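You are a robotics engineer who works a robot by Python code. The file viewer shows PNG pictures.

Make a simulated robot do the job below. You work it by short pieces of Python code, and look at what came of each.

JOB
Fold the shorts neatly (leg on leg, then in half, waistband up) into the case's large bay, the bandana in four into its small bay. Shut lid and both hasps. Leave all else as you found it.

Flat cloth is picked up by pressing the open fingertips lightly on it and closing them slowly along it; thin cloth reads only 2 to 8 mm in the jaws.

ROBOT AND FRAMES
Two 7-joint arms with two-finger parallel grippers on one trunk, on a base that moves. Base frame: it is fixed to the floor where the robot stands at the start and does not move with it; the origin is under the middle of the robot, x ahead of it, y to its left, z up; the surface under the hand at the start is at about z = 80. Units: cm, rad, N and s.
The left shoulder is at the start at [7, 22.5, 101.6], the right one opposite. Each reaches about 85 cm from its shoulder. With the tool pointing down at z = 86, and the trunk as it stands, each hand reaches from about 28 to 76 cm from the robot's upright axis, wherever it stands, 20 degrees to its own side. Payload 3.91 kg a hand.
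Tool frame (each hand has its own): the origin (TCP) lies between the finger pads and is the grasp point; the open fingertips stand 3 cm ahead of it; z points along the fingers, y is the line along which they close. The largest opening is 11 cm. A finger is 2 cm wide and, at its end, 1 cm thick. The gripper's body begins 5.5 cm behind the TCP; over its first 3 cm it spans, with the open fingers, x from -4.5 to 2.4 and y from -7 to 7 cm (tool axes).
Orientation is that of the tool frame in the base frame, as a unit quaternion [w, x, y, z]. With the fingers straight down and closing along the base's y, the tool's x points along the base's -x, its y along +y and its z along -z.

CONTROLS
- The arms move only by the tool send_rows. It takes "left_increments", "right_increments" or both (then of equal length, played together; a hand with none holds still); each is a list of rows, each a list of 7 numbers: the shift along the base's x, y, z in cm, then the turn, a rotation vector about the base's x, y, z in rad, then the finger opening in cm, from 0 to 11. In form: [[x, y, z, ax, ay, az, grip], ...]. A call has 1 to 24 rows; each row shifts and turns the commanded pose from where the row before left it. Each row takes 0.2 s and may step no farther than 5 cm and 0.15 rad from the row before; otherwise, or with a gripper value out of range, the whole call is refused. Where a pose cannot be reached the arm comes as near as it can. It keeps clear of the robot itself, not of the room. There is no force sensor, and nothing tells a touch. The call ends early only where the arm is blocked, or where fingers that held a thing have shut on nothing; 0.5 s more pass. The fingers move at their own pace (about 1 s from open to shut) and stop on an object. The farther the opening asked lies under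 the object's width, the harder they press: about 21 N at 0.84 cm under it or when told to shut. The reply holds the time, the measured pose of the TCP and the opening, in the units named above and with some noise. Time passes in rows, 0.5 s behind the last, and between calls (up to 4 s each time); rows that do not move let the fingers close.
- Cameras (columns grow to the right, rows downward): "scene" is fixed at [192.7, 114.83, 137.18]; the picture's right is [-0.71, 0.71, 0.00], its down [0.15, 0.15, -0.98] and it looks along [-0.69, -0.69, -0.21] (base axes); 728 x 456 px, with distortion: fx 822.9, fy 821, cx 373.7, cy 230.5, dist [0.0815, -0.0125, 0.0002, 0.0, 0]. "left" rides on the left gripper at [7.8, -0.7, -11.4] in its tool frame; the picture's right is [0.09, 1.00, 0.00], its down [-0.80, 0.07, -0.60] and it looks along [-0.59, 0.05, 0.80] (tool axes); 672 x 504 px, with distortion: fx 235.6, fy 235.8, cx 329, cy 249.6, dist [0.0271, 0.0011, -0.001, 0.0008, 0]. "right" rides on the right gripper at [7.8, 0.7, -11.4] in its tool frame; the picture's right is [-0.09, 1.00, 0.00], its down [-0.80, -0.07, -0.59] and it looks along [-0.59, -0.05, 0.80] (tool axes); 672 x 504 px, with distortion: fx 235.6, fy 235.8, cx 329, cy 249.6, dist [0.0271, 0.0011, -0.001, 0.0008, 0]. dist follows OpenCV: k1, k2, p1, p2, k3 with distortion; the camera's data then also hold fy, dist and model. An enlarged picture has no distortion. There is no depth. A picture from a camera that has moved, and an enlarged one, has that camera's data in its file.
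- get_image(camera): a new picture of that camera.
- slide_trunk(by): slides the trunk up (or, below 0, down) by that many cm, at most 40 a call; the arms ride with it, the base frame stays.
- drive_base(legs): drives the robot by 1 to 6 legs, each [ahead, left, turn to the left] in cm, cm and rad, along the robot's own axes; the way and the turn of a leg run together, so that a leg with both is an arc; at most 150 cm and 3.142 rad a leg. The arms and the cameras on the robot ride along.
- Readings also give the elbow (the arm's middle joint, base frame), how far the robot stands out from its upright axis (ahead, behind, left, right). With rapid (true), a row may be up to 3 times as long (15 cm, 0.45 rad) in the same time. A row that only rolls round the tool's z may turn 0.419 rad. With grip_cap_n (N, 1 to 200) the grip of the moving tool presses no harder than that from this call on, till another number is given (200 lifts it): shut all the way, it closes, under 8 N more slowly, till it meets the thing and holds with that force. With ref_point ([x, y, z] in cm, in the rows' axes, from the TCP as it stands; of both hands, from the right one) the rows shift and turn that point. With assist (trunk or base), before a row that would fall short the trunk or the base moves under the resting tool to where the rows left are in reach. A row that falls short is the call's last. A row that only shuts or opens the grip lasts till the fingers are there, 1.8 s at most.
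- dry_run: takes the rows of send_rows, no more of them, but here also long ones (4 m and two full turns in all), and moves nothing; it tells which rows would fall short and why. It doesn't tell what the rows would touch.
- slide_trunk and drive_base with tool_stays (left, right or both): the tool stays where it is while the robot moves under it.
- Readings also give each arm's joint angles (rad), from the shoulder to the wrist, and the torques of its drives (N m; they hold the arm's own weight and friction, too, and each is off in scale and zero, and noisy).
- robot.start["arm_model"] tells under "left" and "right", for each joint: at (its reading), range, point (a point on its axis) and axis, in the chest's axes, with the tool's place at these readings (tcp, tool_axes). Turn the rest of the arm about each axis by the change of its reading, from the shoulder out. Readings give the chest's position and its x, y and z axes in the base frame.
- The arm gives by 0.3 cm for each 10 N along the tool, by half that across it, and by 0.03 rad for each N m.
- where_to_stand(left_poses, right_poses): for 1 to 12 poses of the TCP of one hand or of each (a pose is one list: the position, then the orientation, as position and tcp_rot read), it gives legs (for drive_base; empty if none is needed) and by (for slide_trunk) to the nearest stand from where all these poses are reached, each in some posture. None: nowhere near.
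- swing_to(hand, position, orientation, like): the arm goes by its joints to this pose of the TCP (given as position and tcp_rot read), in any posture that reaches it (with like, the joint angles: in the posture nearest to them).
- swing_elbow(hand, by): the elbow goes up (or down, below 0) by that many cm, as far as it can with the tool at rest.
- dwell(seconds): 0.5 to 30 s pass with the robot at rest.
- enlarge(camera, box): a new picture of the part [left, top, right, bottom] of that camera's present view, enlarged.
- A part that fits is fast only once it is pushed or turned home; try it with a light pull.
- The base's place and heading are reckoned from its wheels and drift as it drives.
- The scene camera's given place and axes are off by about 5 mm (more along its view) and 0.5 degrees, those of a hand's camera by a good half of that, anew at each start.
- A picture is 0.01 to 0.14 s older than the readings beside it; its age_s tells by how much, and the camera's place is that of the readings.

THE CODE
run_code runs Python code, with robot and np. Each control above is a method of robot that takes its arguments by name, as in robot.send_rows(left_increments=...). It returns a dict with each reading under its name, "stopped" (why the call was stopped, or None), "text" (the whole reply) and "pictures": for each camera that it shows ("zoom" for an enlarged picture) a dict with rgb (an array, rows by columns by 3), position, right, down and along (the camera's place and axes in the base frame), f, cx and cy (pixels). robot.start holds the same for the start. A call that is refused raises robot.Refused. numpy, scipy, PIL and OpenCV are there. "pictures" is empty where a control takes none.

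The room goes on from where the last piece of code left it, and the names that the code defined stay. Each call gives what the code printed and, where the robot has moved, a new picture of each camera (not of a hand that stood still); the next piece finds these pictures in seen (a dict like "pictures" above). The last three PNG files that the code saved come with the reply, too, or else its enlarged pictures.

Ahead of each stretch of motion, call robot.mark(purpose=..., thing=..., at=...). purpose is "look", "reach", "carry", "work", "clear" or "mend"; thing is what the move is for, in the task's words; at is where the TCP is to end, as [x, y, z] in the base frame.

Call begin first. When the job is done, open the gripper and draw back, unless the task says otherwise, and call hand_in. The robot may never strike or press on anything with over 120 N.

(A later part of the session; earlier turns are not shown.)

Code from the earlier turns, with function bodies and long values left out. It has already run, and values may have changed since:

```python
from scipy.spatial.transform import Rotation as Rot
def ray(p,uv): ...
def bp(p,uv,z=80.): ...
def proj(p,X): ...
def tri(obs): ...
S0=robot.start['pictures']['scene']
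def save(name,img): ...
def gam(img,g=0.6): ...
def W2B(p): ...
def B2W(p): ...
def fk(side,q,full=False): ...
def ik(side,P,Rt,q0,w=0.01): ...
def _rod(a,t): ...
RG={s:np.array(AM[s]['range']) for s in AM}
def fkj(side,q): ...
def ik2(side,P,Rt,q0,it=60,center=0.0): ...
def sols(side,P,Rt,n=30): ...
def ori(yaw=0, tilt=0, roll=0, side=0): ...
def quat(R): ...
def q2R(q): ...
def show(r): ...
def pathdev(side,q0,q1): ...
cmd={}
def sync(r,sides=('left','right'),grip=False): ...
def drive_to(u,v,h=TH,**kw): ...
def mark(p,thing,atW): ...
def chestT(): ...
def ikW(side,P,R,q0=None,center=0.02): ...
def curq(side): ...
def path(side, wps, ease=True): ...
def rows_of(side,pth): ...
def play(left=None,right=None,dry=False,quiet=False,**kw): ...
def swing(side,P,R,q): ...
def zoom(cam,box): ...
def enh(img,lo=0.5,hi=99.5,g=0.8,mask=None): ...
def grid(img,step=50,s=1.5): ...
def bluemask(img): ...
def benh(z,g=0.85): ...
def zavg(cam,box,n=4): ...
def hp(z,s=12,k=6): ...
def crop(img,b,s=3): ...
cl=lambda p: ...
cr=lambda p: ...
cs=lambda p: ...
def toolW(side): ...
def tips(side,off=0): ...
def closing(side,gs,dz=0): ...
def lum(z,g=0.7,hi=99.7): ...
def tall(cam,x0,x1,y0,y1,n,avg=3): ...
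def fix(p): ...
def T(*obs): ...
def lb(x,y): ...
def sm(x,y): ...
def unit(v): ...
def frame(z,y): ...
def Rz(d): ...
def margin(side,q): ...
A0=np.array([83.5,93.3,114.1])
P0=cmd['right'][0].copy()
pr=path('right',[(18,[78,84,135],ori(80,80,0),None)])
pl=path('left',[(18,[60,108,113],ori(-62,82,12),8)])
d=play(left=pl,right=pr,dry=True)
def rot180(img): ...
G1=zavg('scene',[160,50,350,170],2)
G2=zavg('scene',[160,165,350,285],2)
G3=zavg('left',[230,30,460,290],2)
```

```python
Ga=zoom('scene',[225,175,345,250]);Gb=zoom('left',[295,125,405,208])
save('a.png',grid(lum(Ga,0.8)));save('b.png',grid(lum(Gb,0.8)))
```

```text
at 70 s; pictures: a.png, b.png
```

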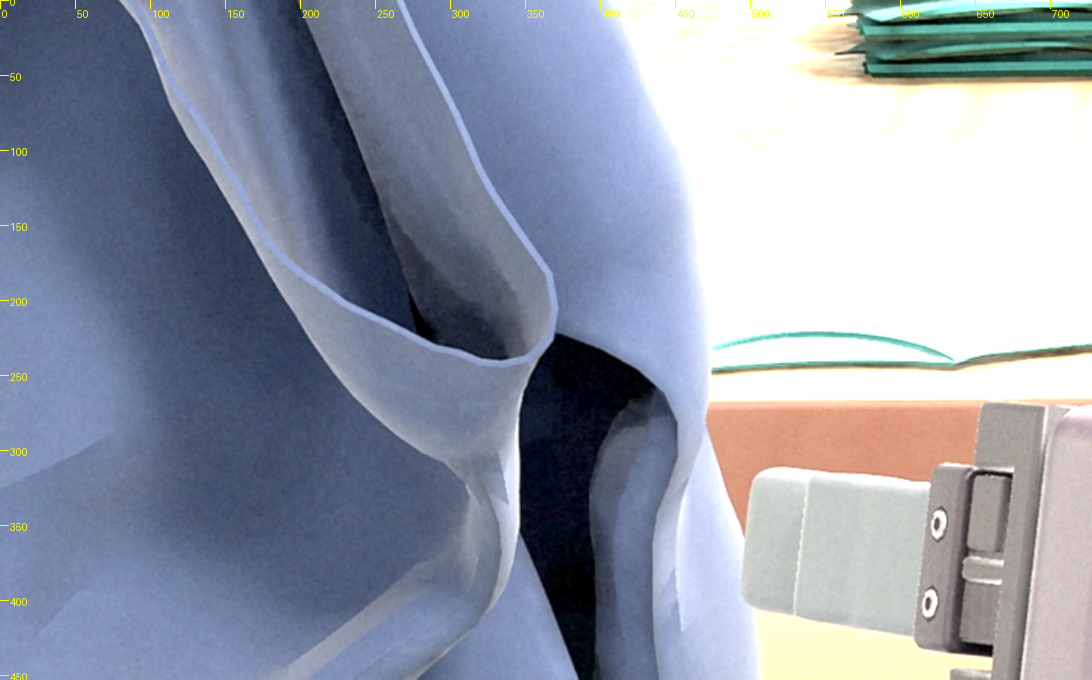

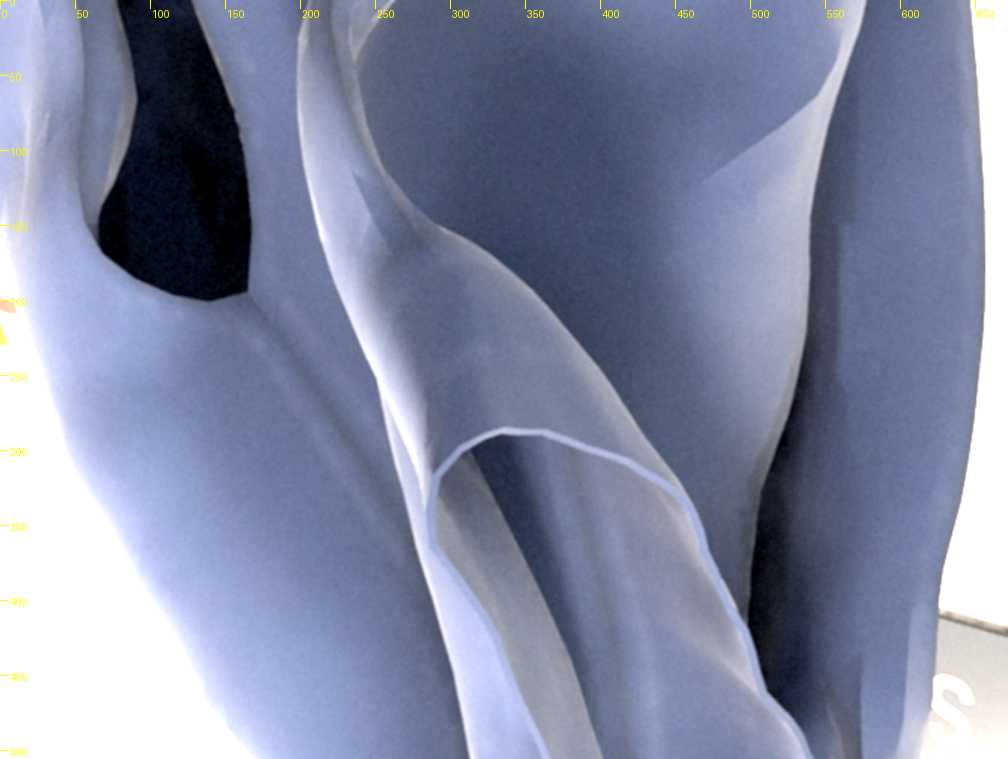

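```python
for n,a,b in (('far side',(172,158),(455,330)),('mid',(275,222),(380,293)),('tip',(350,240),(315,294)),('tip2',(368,215),(292,318)),('near side',(367,182),(287,355)),('near up',(325,115),(325,420)),('seam',(330,320),(250,150)),('seam2',(320,410),(215,40))):
    print(n,T((Ga,a),(Gb,b)))
```

```text
far side (array([ 75.38,  90.45, 115.1 ]), [0.08, 0.08])
mid (array([ 72.68,  91.49, 113.61]), [0.1, 0.1])
tip (array([ 70.75,  91.96, 113.21]), [0.12, 0.12])
tip2 (array([ 70.36,  91.51, 113.74]), [0.17, 0.17])
near side (array([ 70.38,  91.15, 114.56]), [0.13, 0.13])
near up (array([ 71.41,  90.85, 116.28]), [0.09, 0.09])
seam (array([ 71.55,  88.39, 110.5 ]), [0.05, 0.05])
seam2 (array([ 71.84,  87.05, 108.02]), [0.34, 0.34])
at 70 s; pictures: none, as the robot has not moved
```

```python
zA=unit([0.545,-0.818,-0.16]);RA=frame(zA,[0.71,0.56,-0.42]);PA=np.array([71.5,91.1,114.0])
pl=path('left',[(7,PA-8*zA,RA,7),(5,PA,RA,7)])
d=play(left=pl,dry=True)
if 'every row' in d['text']:
    mark('reach','shorts',PA);r=play(left=pl)
    z=zoom('left',[215,100,445,290]);save('a.png',grid(lum(z,0.8)))
    z2=zoom('scene',[200,140,380,260]);save('b.png',gam(z2['rgb'],0.55))
```

```text
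DRY: every row is in reach
left W [ 71.5   91.12 114.01] g 6.99 q [-0.07  0.27 -0.13  2.05 -0.87 -0.22  0.9 ]
right W [ 78.04  83.85 134.91] g 0.67 q [ 0.86  0.59 -0.31  1.71 -1.23  0.29  1.  ]
robot [23.22 89.16] -0.764 chest z 137.57 t 73.1
left err [0.   0.02 0.01] [0. 0. 0.]
at 73 s; pictures: scene, left, a.png, b.png
```

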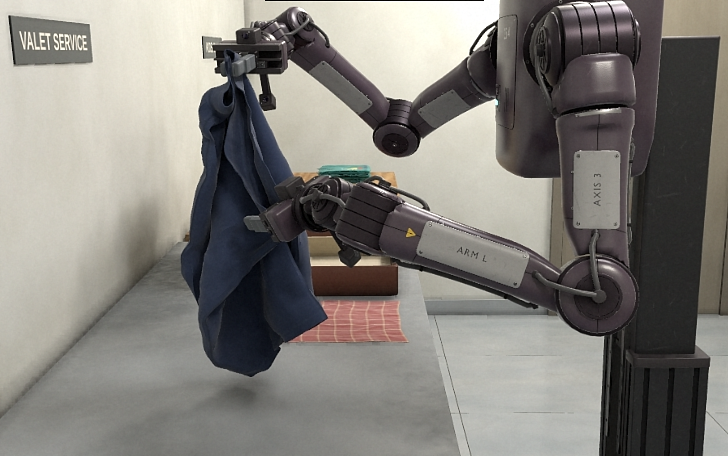

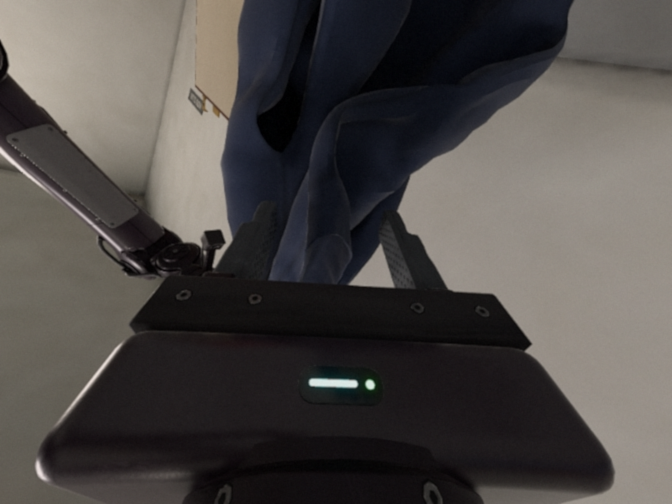

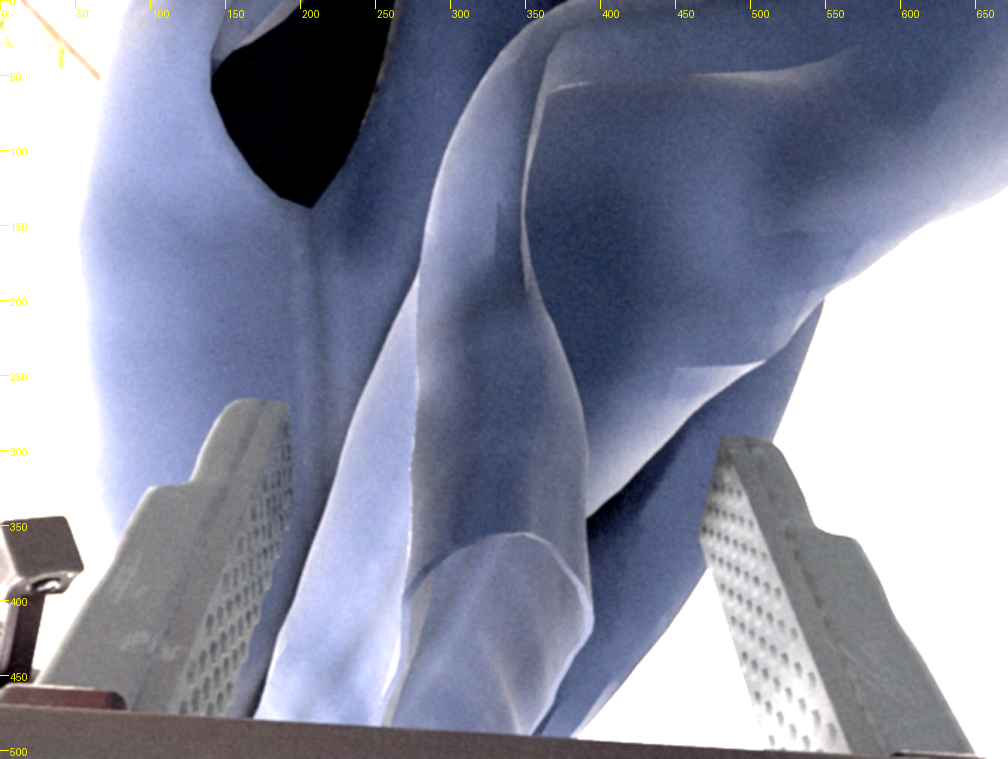

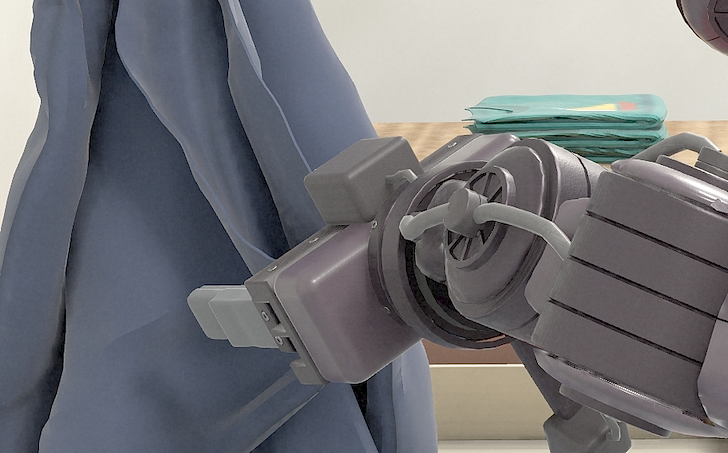

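```python
r=play(left=closing('left',[0]))
z=zoom('left',[215,100,445,290]);save('a.png',grid(lum(z,0.8)))
z2=zoom('scene',[200,140,380,260]);save('b.png',gam(z2['rgb'],0.55))
```

```text
left W [ 71.52  91.11 114.06] g 0.34 q [-0.07  0.27 -0.13  2.05 -0.87 -0.21  0.9 ]
right W [ 78.03  83.87 134.9 ] g 0.67 q [ 0.86  0.59 -0.31  1.71 -1.23  0.29  1.  ]
robot [23.22 89.16] -0.764 chest z 137.57 t 74.5
left err [0.02 0.01 0.06] [-0.01  0.    0.  ]
at 75 s; pictures: scene, left, a.png, b.png
```

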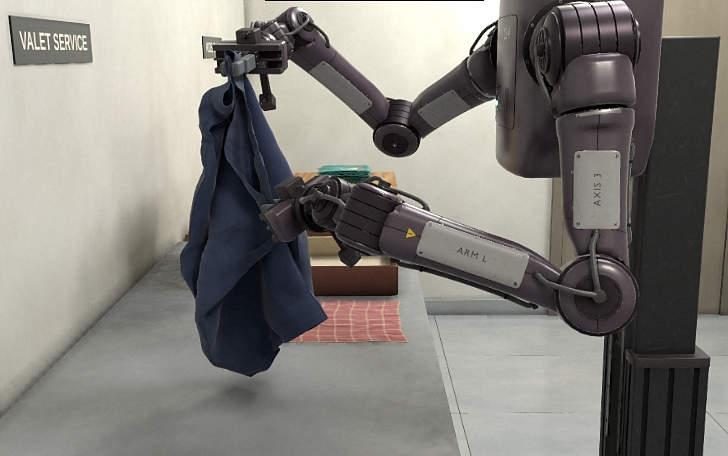

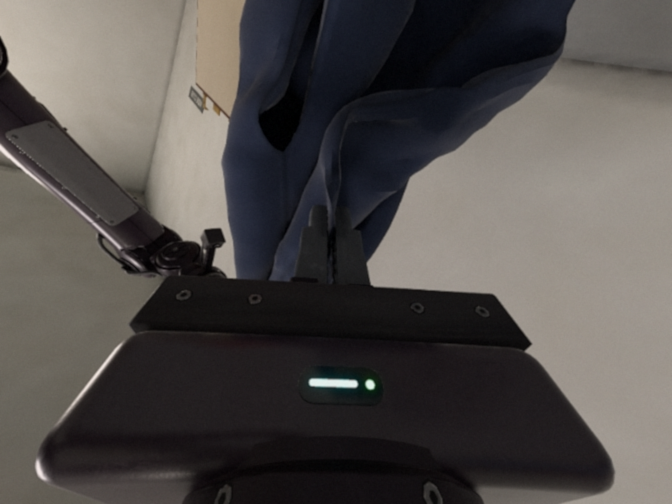

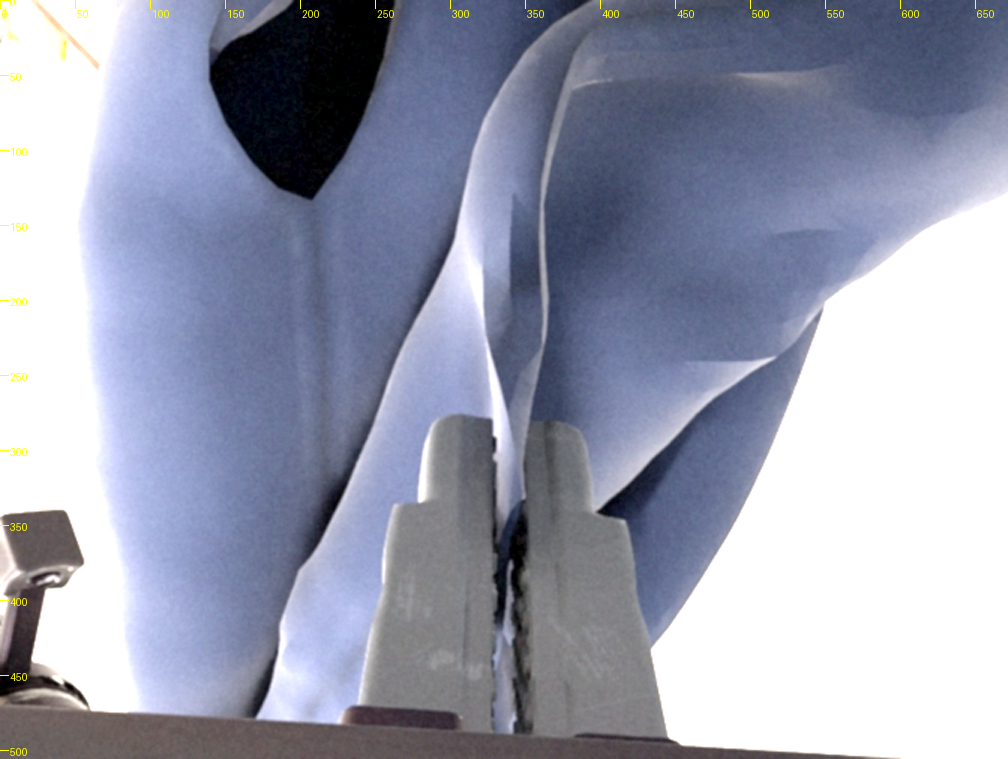

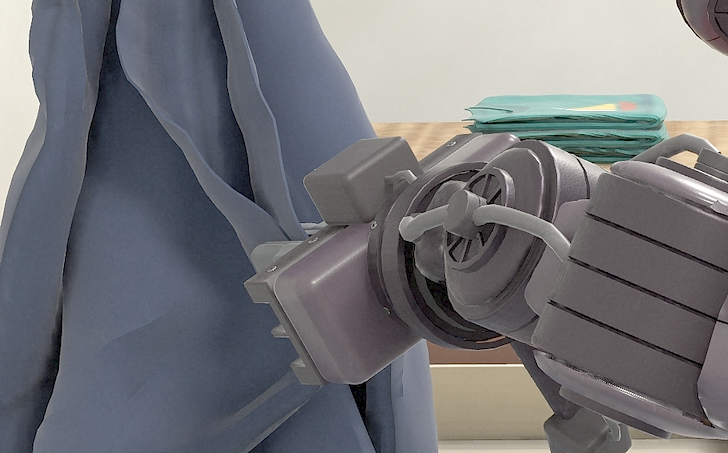

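```python
pl=path('left',[(13,[72,99,124],ori(-35,62,50),None),(10,[74,97,131],ori(-22,55,88),None)])
pr=path('right',[(11,[75,80,121],ori(78,80,0),None),(3,[74.5,78,119],ori(76,80,0),8),(9,[62,63,104],ori(62,82,0),8)])
print([round(float(np.linalg.norm(a[0]-b[0])),1) for a,b in zip(pl,pr)])
d=play(left=pl,right=pr,dry=True)
```

```text
[22.3, 21.3, 20.0, 18.7, 17.6, 16.8, 16.4, 16.5, 17.0, 17.9, 18.9, 19.9, 20.8, 21.9, 23.4, 25.5, 28.2, 31.4, 34.8, 38.1, 41.1, 43.5, 45.0]
DRY: every row is in reach
at 76 s; pictures: scene
```

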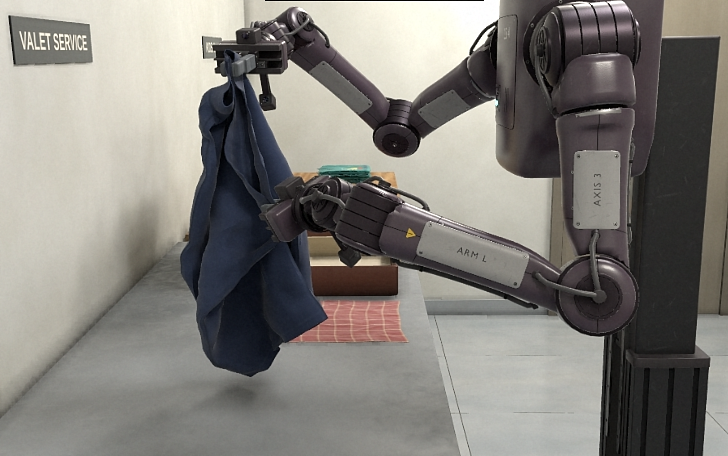

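```python
mark('carry','shorts',[74,97,131]);r=play(left=pl,right=pr)
```

```text
left W [ 74.01  96.97 131.  ] g 0.34 q [ 1.4   0.78 -0.95  2.24 -1.46 -0.59  0.9 ]
right W [ 62.04  63.03 103.91] g 8.04 q [-0.56  0.83  0.25  1.79 -0.89  0.7   0.29]
robot [23.22 89.16] -0.764 chest z 137.63 t 81.4
left err [ 0.01 -0.03  0.  ] [-0.  0. -0.]
right err [ 0.04  0.03 -0.09] [ 0. -0. -0.]
at 82 s; pictures: scene, right, left
```

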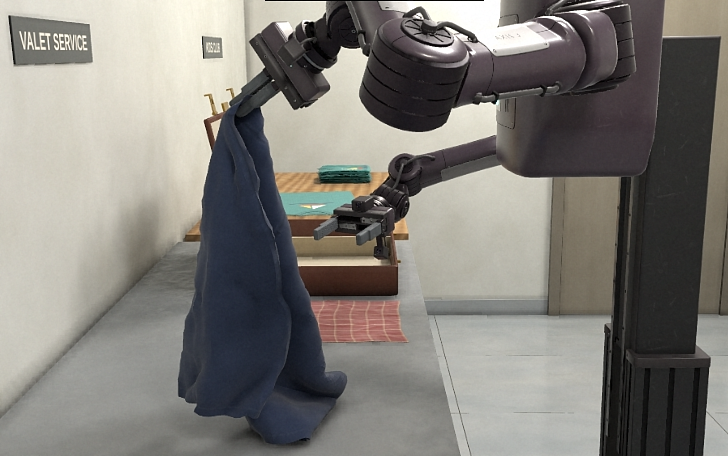

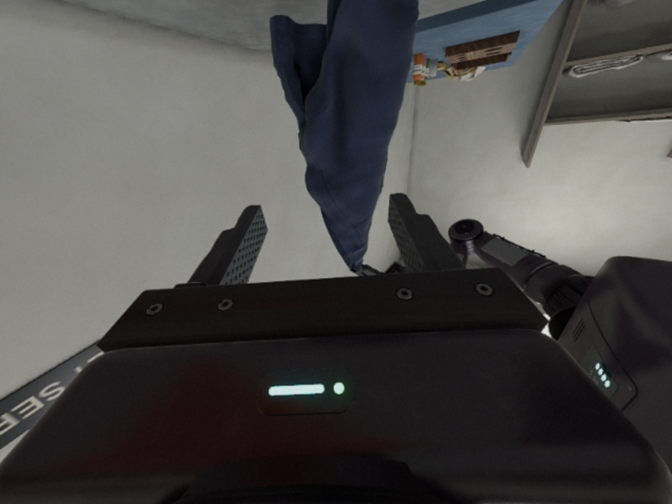

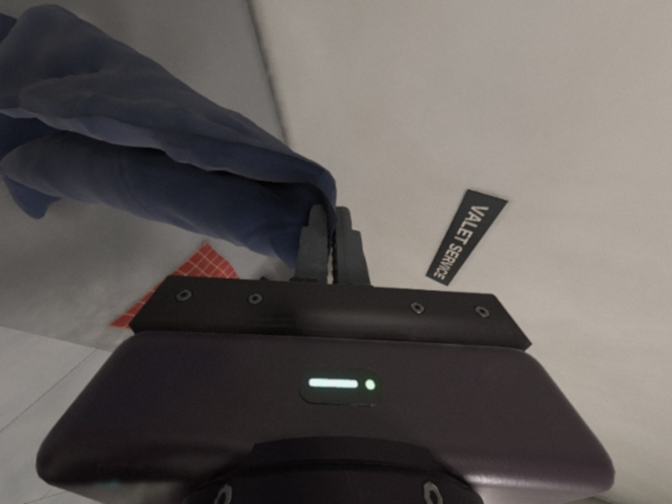

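```python
K1=zavg('right',[230,0,450,140],3);K2=zavg('right',[240,135,440,280],3)
save('a.png',grid(lum(K1,0.8)));save('b.png',grid(lum(K2,0.8)))
K3=zavg('scene',[150,210,360,340],2);K4=zavg('scene',[150,325,360,455],2)
save('c.png',grid(np.vstack([gam(h['rgb'],0.55) for h in (K3,K4)]),s=1.2))
```

```text
at 84 s; pictures: a.png, b.png, c.png
```

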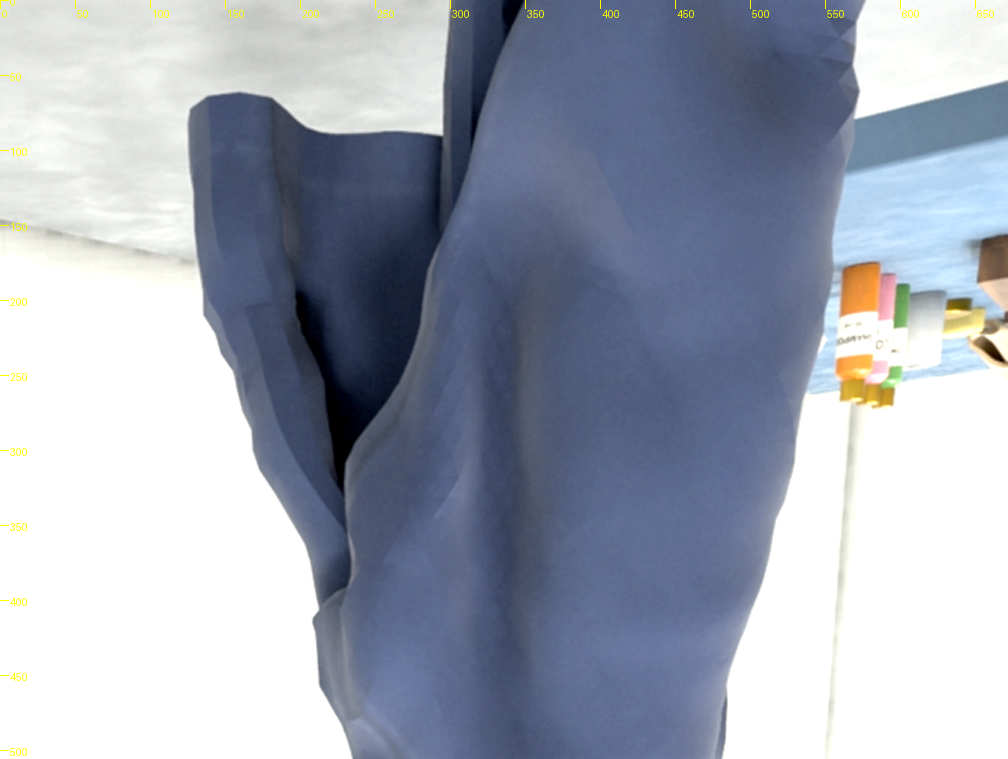

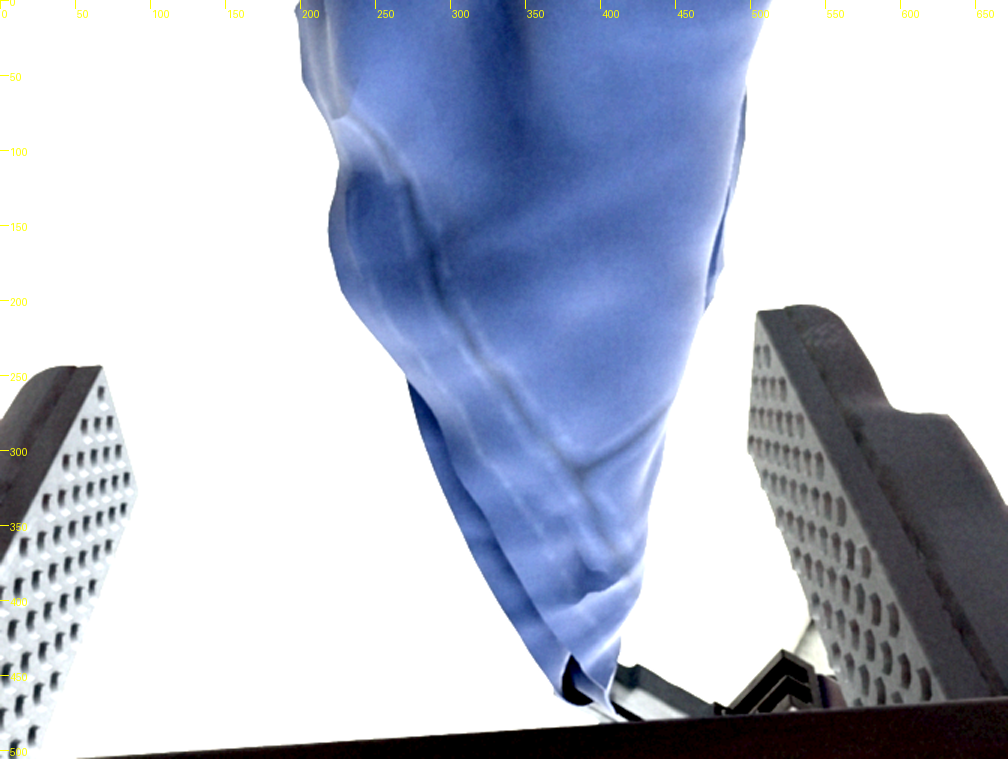

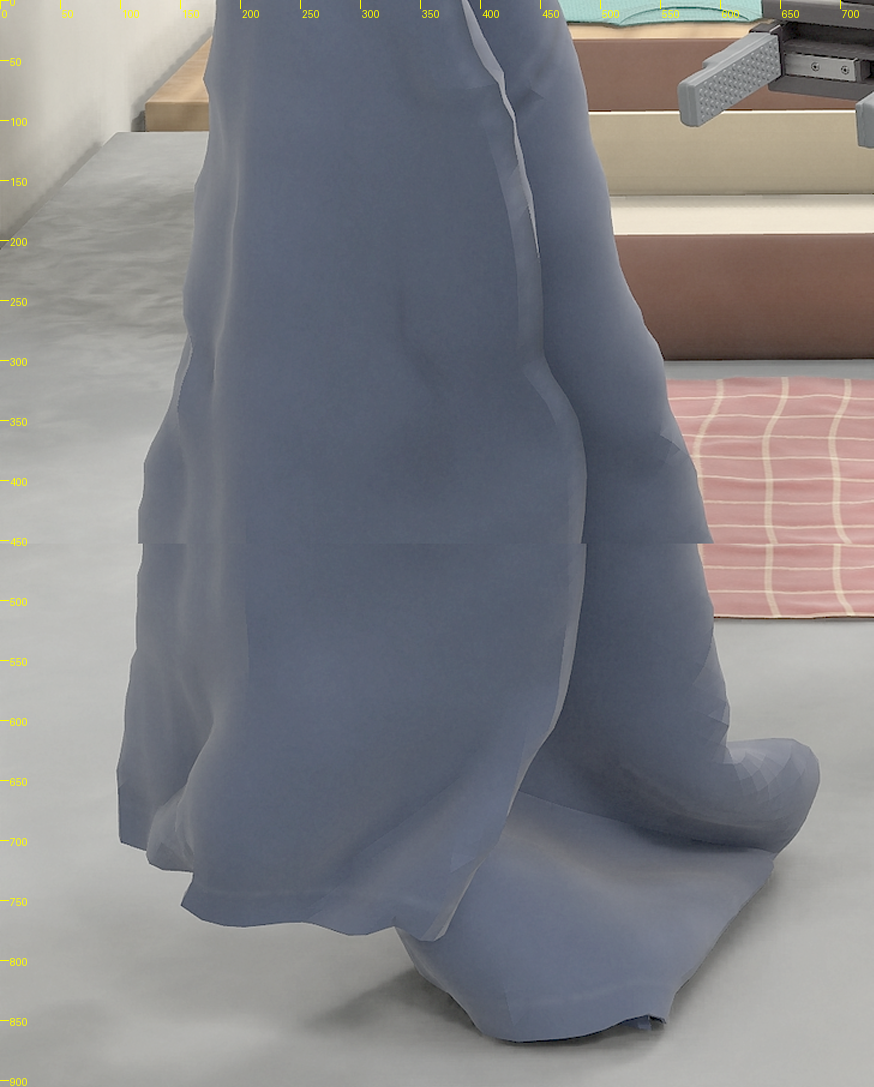

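```python
PAn,RAn=toolW('left');Atip=PAn+RAn[:,2]*1.0
def along_ray(p,uv,ts):
    p=fix(p);d=unit(ray(p,uv)[0]);return B2W(np.array(p['position'])+np.outer(ts,d))
for n,uv in (('B',(226,105)),('B2',(218,150)),('seam',(222,78)),('mid',(385,312))):
    X=along_ray(K2,uv,np.arange(30,56,3.));print(n);print(np.c_[X,np.linalg.norm(X-Atip,axis=1),proj(fix(S0),W2B(X))])
K5=zavg('left',[0,0,345,290],2);save('a.png',grid(lum(K5,0.8)))
K6=zavg('scene',[170,85,340,235],2);save('b.png',grid(lum(K6,0.8)))
K7=zavg('right',[270,120,370,230],4);save('c.png',grid(lum(K7,0.8)))
```

```text
B
[[ 72.31  77.1  102.16  34.46 282.48 261.  ]
 [ 73.99  79.55 102.59  32.69 271.23 262.17]
 [ 75.68  81.99 103.02  31.1  259.56 263.39]
 [ 77.37  84.44 103.45  29.74 247.45 264.66]
 [ 79.05  86.88 103.87  28.62 234.87 265.98]
 [ 80.74  89.33 104.3   27.79 221.78 267.35]
 [ 82.42  91.77 104.73  27.26 208.17 268.77]
 [ 84.11  94.22 105.15  27.05 193.98 270.26]
 [ 85.79  96.66 105.58  27.18 179.19 271.82]]
B2
[[ 72.57  76.62 103.62  33.55 281.05 252.23]
 [ 74.28  79.02 104.19  31.62 269.64 252.35]
 [ 75.99  81.41 104.76  29.88 257.81 252.48]
 [ 77.7   83.81 105.34  28.34 245.54 252.62]
 [ 79.41  86.21 105.91  27.06 232.79 252.76]
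 [ 81.12  88.6  106.48  26.05 219.54 252.91]
 [ 82.83  91.   107.06  25.36 205.75 253.06]
 [ 84.54  93.4  107.63  25.02 191.39 253.22]
 [ 86.25  95.79 108.2   25.03 176.43 253.39]]
seam
[[ 72.39  77.18 101.28  35.14 282.08 266.04]
 [ 74.08  79.64 101.62  33.47 270.79 267.82]
 [ 75.78  82.09 101.96  32.   259.09 269.66]
 [ 77.47  84.54 102.29  30.75 246.93 271.58]
 [ 79.16  86.99 102.63  29.75 234.31 273.57]
 [ 80.86  89.45 102.97  29.03 221.19 275.64]
 [ 82.55  91.9  103.31  28.61 207.54 277.8 ]
 [ 84.24  94.35 103.65  28.5  193.32 280.05]
 [ 85.94  96.81 103.99  28.7  178.5  282.39]]
mid
[[ 66.82  77.79 109.67  29.16 313.26 219.43]
 [ 67.96  80.31 110.85  26.41 305.58 215.56]
 [ 69.09  82.82 112.03  23.71 297.59 211.53]
 [ 70.23  85.33 113.21  21.11 289.26 207.34]
 [ 71.36  87.85 114.39  18.62 280.58 202.97]
 [ 72.5   90.36 115.56  16.3  271.53 198.4 ]
 [ 73.64  92.88 116.74  14.24 262.07 193.64]
 [ 74.77  95.39 117.92  12.57 252.18 188.66]
 [ 75.91  97.91 119.1   11.45 241.82 183.44]]
at 84 s; pictures: a.png, b.png, c.png
```

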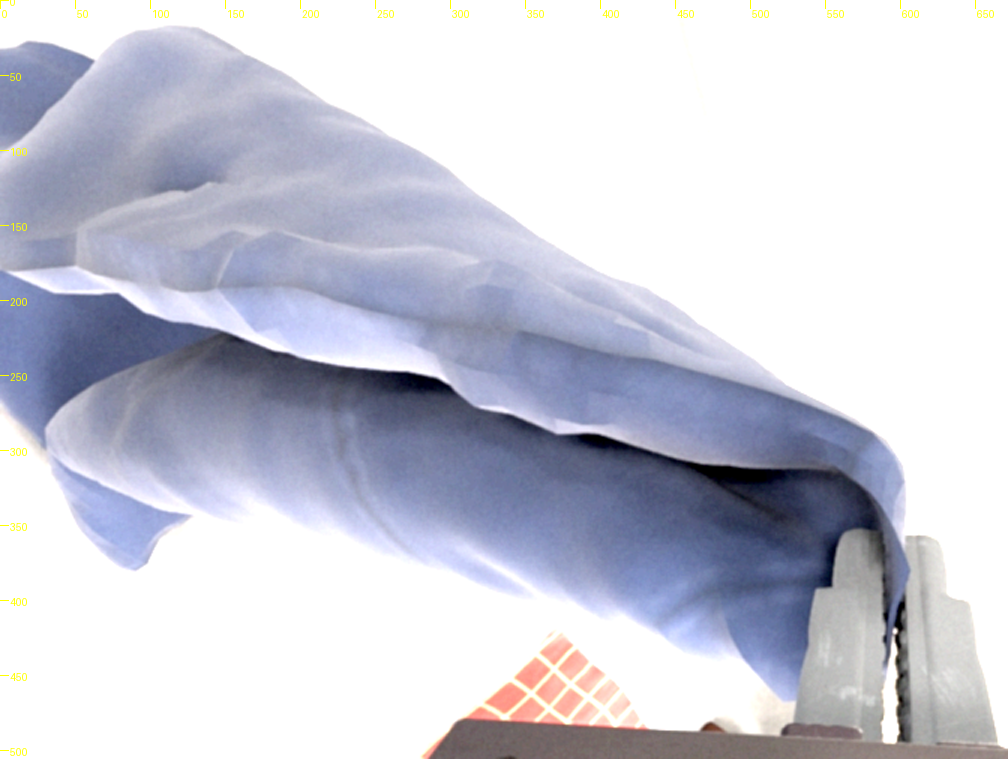

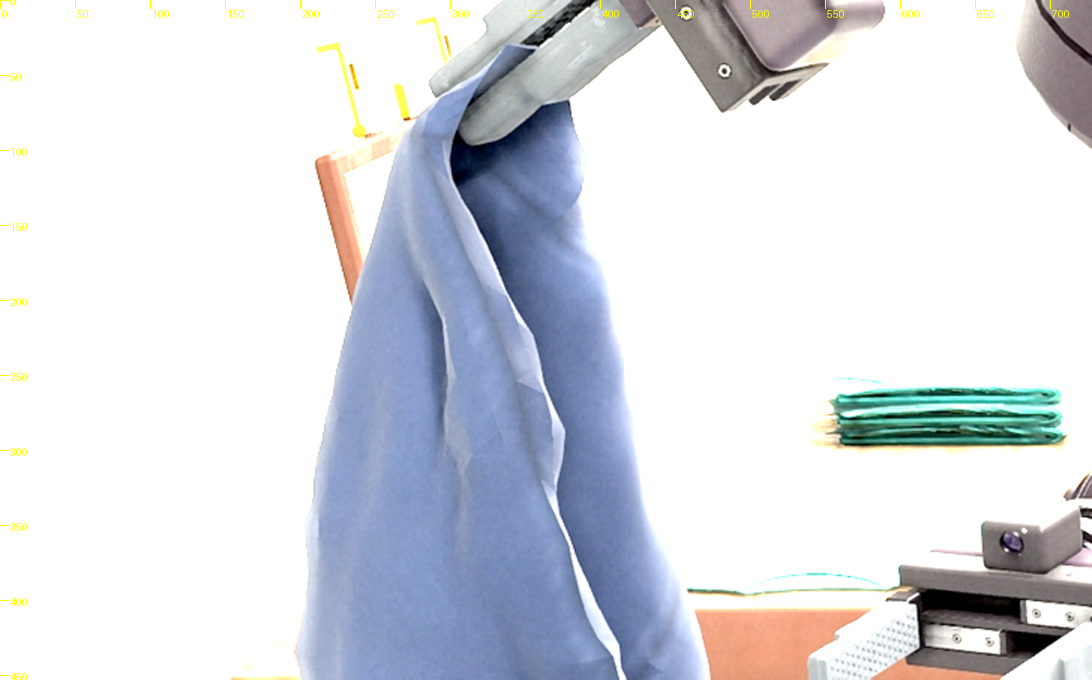

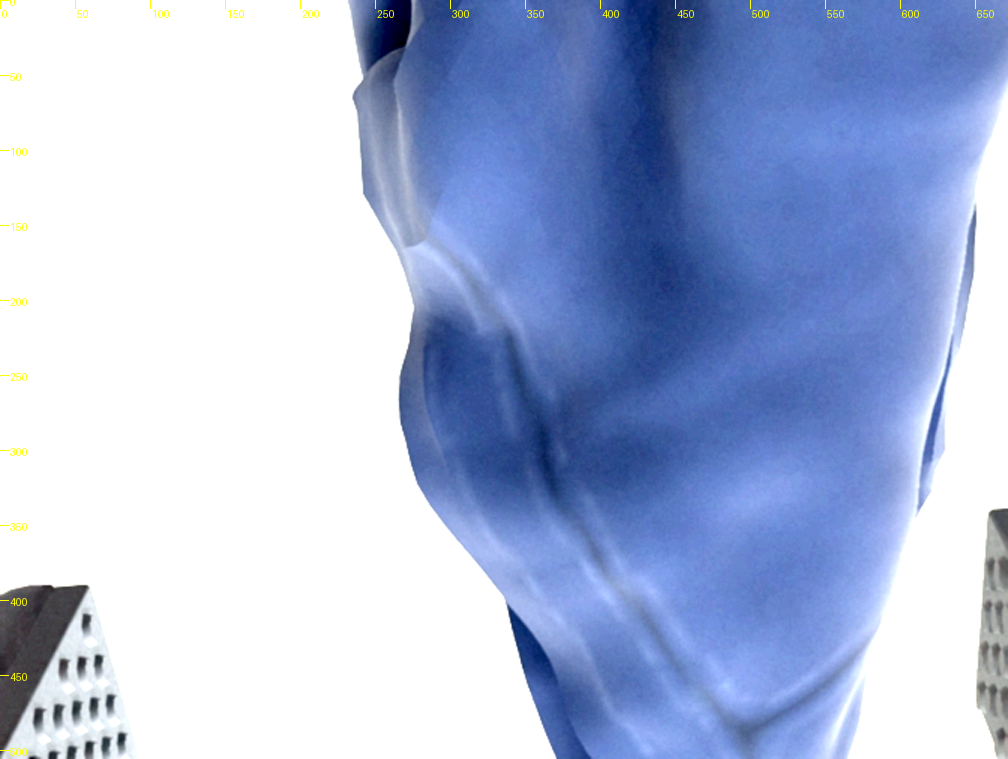

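```python
Pn=[79,68,103];pr=path('right',[(8,Pn,ori(88,80,0),8)])
d=play(right=pr,dry=True)
if 'every row' in d['text']:
    mark('reach','shorts',Pn);r=play(right=pr)
    M1=zavg('right',[210,70,450,270],3);save('a.png',grid(lum(M1,0.8)))
```

```text
DRY: every row is in reach
left W [ 74.03  97.04 131.  ] g 0.34 q [ 1.41  0.78 -0.95  2.25 -1.47 -0.59  0.91]
right W [ 79.26  67.95 102.96] g 8.04 q [ 1.04  0.67 -1.38  0.69 -1.18  1.25 -0.03]
robot [23.22 89.16] -0.764 chest z 137.61 t 86.0
right err [ 0.26 -0.05 -0.04] [ 0. -0. -0.]
at 87 s; pictures: scene, right, a.png
```

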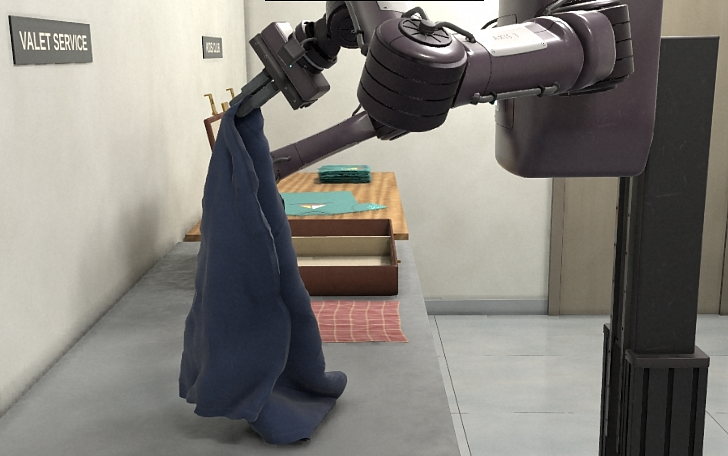

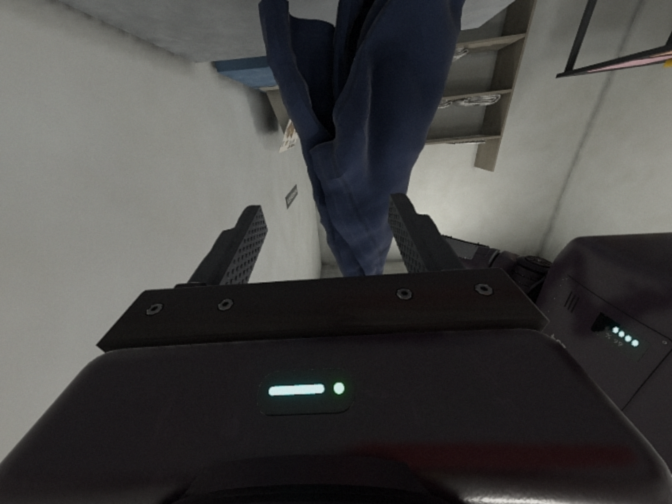

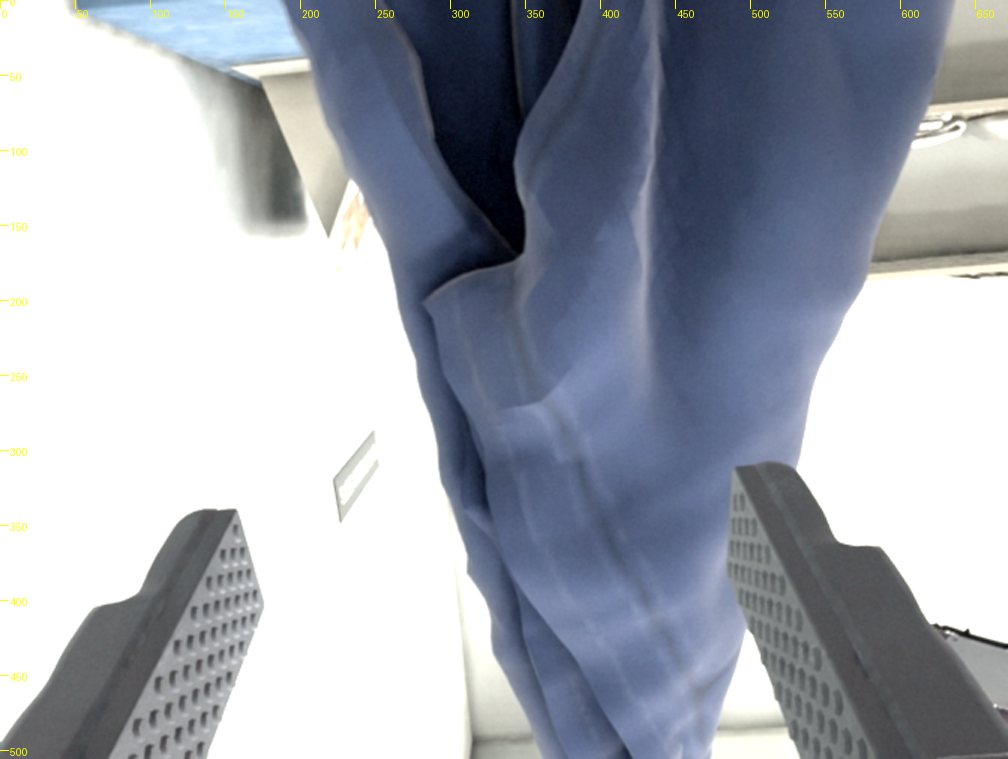

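```python
for n,a,b in (('B',(283,200),(236,64)),('band/seam',(345,173),(270,35)),('crease edge',(328,275),(270,165)),('crease line',(360,268),(286,157)),('bulge',(333,375),(272,310)),('seam low',(345,110),(276,0))):
    print(n,T((M1,a),(K7,b)))
print('seam low',T((M1,(345,112)),(K1,(231,305))),T((M1,(385,20)),(K1,(275,240))))
M2=zavg('right',[275,115,385,225],5);save('a.png',grid(lum(M2,0.8)))
print(toolW('left'))
```

```text
B (array([82.62, 90.52, 99.57]), [0.02, 0.02])
band/seam (array([79.11, 87.84, 98.54]), [0.12, 0.12])
crease edge (array([ 80.4 ,  88.67, 103.13]), [0.17, 0.17])
crease line (array([ 78.64,  87.18, 102.65]), [0.16, 0.16])
bulge (array([ 80.51,  87.66, 108.34]), [0.22, 0.22])
seam low (array([78.84, 87.91, 96.7 ]), [0.93, 0.93])
seam low (array([78.89, 88.38, 95.29]), [0.53, 0.53]) (array([76.84, 89.75, 92.26]), [0.05, 0.05])
(array([ 74.03,  97.04, 131.  ]), array([[ 0.35,  0.54,  0.76],
       [ 0.93, -0.18, -0.31],
       [-0.03,  0.82, -0.57]]))
at 87 s; pictures: a.png
```

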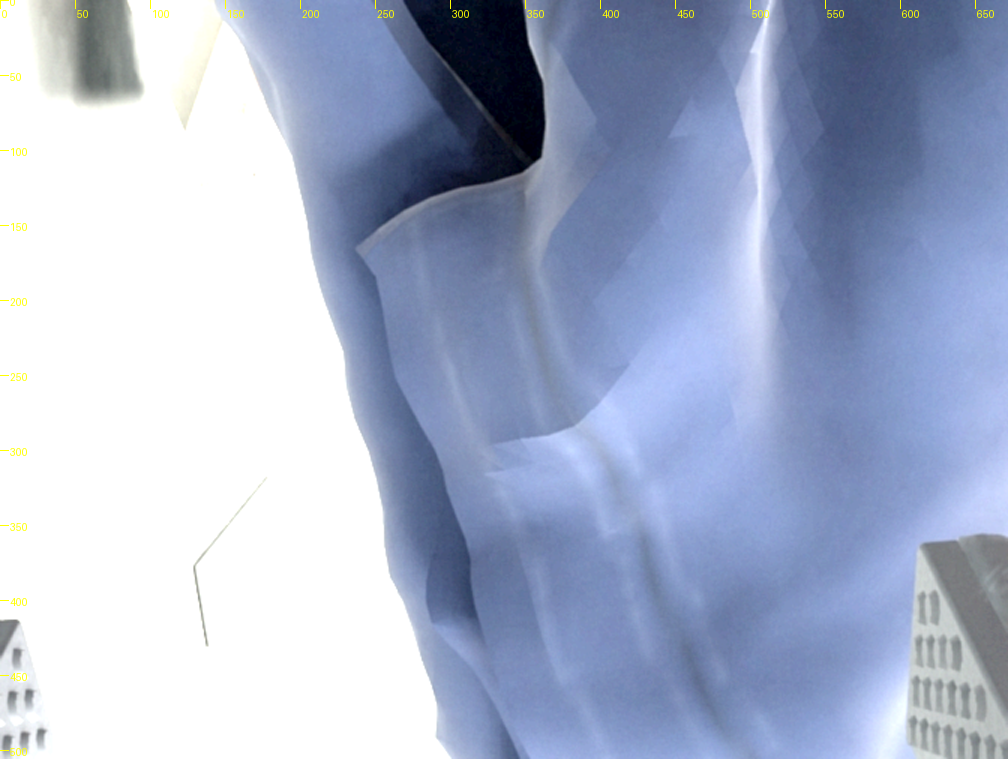

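```python
B0=np.array([82.6,90.5,99.6]);PA1=cmd['left'][0].copy();RA1=cmd['left'][1].copy()
for th in (90,110,125):
  for P in ([66,96,133],[72,96,133],[62,92,133]):
    for tilt in (55,70):
        R=ori(-22-th,tilt,88);q,e=ikW('left',P,R,curq('left'))
        B=np.array(P)+Rz(-th)@(B0-PA1)
        qr,er=ikW('right',B,ori(min(217-th,105),85,0),curq('right'))
        print(th,P,tilt,q,round(e,2),'m%.2f'%margin('left',q),'B',B,qr,round(er,2))
```

```text
90 [66, 96, 133] 55 [ 1.82  0.93 -1.5   1.84 -1.03  0.97 -0.57] 0.0 m0.43 B [ 59.5  87.4 101.6] [ 0.55  0.78 -1.12  1.57 -0.84  0.8   0.27] 0.0
90 [66, 96, 133] 70 [ 1.52  1.   -1.29  1.84 -0.9   1.04 -0.53] 0.0 m0.57 B [ 59.5  87.4 101.6] [ 0.55  0.78 -1.12  1.57 -0.84  0.8   0.27] 0.0
90 [72, 96, 133] 55 [ 1.93  0.77 -1.69  1.57 -1.02  1.08 -0.69] 0.0 m0.45 B [ 65.5  87.4 101.6] [ 0.75  0.68 -1.26  1.35 -0.82  0.92  0.29] 0.0
90 [72, 96, 133] 70 [ 1.69  0.85 -1.52  1.57 -0.87  1.15 -0.62] 0.0 m0.59 B [ 65.5  87.4 101.6] [ 0.75  0.68 -1.26  1.35 -0.82  0.92  0.29] 0.0
90 [62, 92, 133] 55 [ 1.71  0.92 -1.35  1.99 -0.97  0.85 -0.38] 0.0 m0.50 B [ 55.5  83.4 101.6] [ 0.43  0.92 -1.05  1.7  -0.85  0.82  0.22] 0.0
90 [62, 92, 133] 70 [ 1.37  0.98 -1.12  2.   -0.85  0.89 -0.4 ] 0.0 m0.51 B [ 55.5  83.4 101.6] [ 0.43  0.92 -1.05  1.7  -0.85  0.82  0.22] 0.0
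110 [66, 96, 133] 55 [ 2.14  0.68 -1.97  1.64 -0.96  1.35 -0.9 ] 0.0 m0.50 B [ 56.95  90.14 101.6 ] [ 0.46  0.74 -1.06  1.65 -0.83  0.69  0.27] 0.0
110 [66, 96, 133] 70 [ 1.93  0.76 -1.83  1.61 -0.86  1.45 -0.82] 0.0 m0.56 B [ 56.95  90.14 101.6 ] [ 0.46  0.74 -1.06  1.65 -0.83  0.69  0.27] 0.0
110 [72, 96, 133] 55 [ 2.18  0.49 -2.18  1.37 -0.79  1.52 -0.91] 0.0 m0.39 B [ 62.95  90.14 101.6 ] [ 0.66  0.66 -1.18  1.44 -0.83  0.81  0.3 ] 0.0
110 [72, 96, 133] 70 [ 1.98  0.58 -2.03  1.34 -0.65  1.62 -0.76] 0.0 m0.39 B [ 62.95  90.14 101.6 ] [ 0.66  0.66 -1.18  1.44 -0.83  0.81  0.3 ] 0.0
110 [62, 92, 133] 55 [ 1.97  0.72 -1.69  1.78 -0.99  1.18 -0.74] 0.0 m0.48 B [ 52.95  86.14 101.6 ] [ 0.33  0.89 -0.99  1.77 -0.83  0.72  0.22] 0.0
110 [62, 92, 133] 70 [ 1.74  0.79 -1.56  1.77 -0.87  1.26 -0.68] 0.0 m0.59 B [ 52.95  86.14 101.6 ] [ 0.33  0.89 -0.99  1.77 -0.83  0.72  0.22] 0.0
125 [66, 96, 133] 55 [ 2.3   0.44 -2.29  1.54 -0.71  1.62 -1.02] 0.0 m0.28 B [ 55.74  92.68 101.6 ] [ 0.1   0.67 -0.76  1.8  -0.77  0.43  0.25] 0.0
125 [66, 96, 133] 70 [ 2.1   0.55 -2.17  1.5  -0.52  1.73 -0.8 ] 0.0 m0.27 B [ 55.74  92.68 101.6 ] [ 0.1   0.67 -0.76  1.8  -0.77  0.43  0.25] 0.0
125 [72, 96, 133] 55 [ 2.22  0.32 -2.39  1.27 -0.39  1.76 -0.83] 0.0 m0.18 B [ 61.74  92.68 101.6 ] [ 0.29  0.62 -0.82  1.63 -0.79  0.5   0.3 ] 0.0
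125 [72, 96, 133] 70 [ 2.    0.42 -2.19  1.2  -0.27  1.87 -0.61] 0.0 m0.14 B [ 61.74  92.68 101.6 ] [ 0.29  0.62 -0.82  1.63 -0.79  0.5   0.3 ] 0.0
125 [62, 92, 133] 55 [ 2.19  0.51 -2.01  1.66 -0.89  1.46 -0.97] 0.0 m0.55 B [ 51.74  88.68 101.6 ] [-0.08  0.8  -0.66  1.91 -0.77  0.48  0.21] 0.0
125 [62, 92, 133] 70 [ 1.99  0.57 -1.92  1.62 -0.79  1.57 -0.88] 0.0 m0.44 B [ 51.74  88.68 101.6 ] [-0.08  0.8  -0.66  1.91 -0.77  0.48  0.21] 0.0
at 87 s; pictures: none, as the robot has not moved
```

```python
pl=path('left',[(10,[73,97,135],ori(-80,60,88),None),(10,[72,98,135],ori(-137,60,88),None)])
pr=path('right',[(20,[65,73,105],ori(92,84,0),7)])
d=play(left=pl,right=pr,dry=True)
if 'every row' in d['text']:
    mark('carry','shorts',[72,98,135]);r=play(left=pl,right=pr)
```

```text
DRY: every row is in reach
left W [ 72.03  97.97 135.05] g 0.34 q [ 2.23  0.36 -2.34  1.25 -0.97  1.79 -1.24]
right W [ 65.12  73.1  104.92] g 7.06 q [ 0.33  0.98 -0.67  1.55 -1.03  0.9   0.21]
robot [23.22 89.16] -0.762 chest z 137.63 t 91.6
left err [ 0.03 -0.03  0.05] [-0.    0.01 -0.  ]
right err [ 0.12  0.1  -0.08] [-0.01 -0.    0.  ]
at 92 s; pictures: scene, right, left
```

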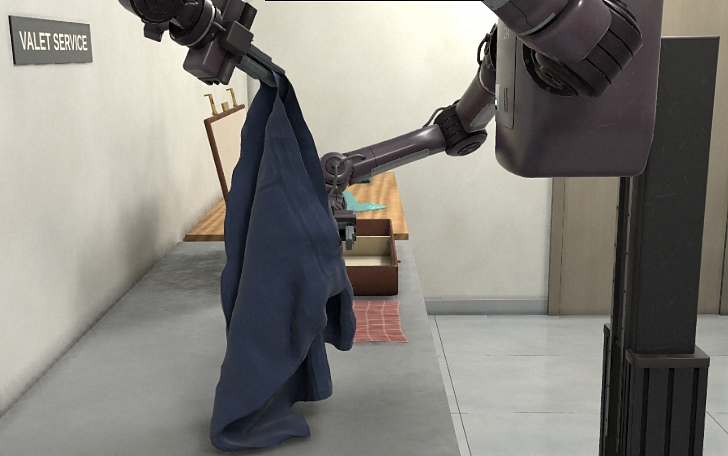

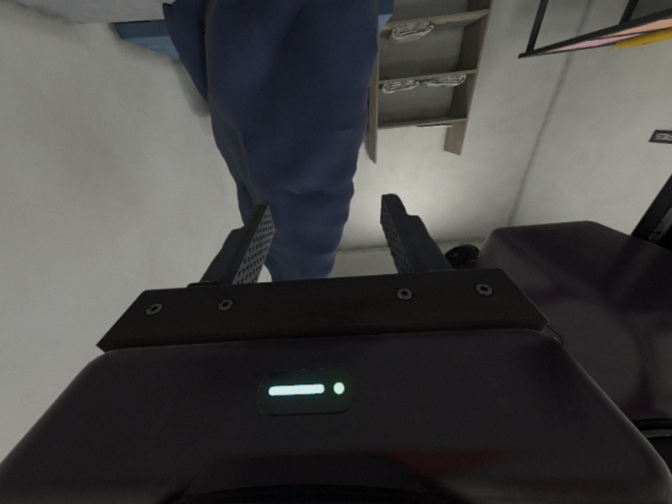

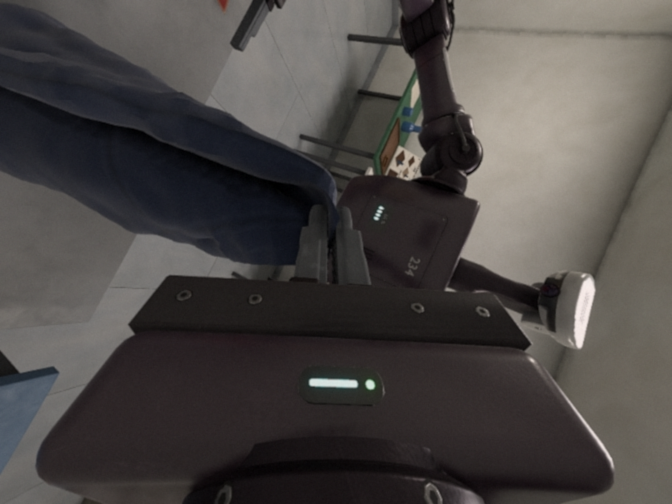

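```python
N1=zoom('scene',[200,170,400,300]);N2=zoom('scene',[200,290,400,420])
save('a.png',grid(np.vstack([gam(h['rgb'],0.55) for h in (N1,N2)]),s=1.2))
N3=zoom('right',[170,0,420,200]);save('b.png',grid(lum(N3,0.8)))
N4=zoom('right',[200,130,400,280]);save('c.png',grid(lum(N4,0.8)))
```

```text
at 95 s; pictures: a.png, b.png, c.png
```

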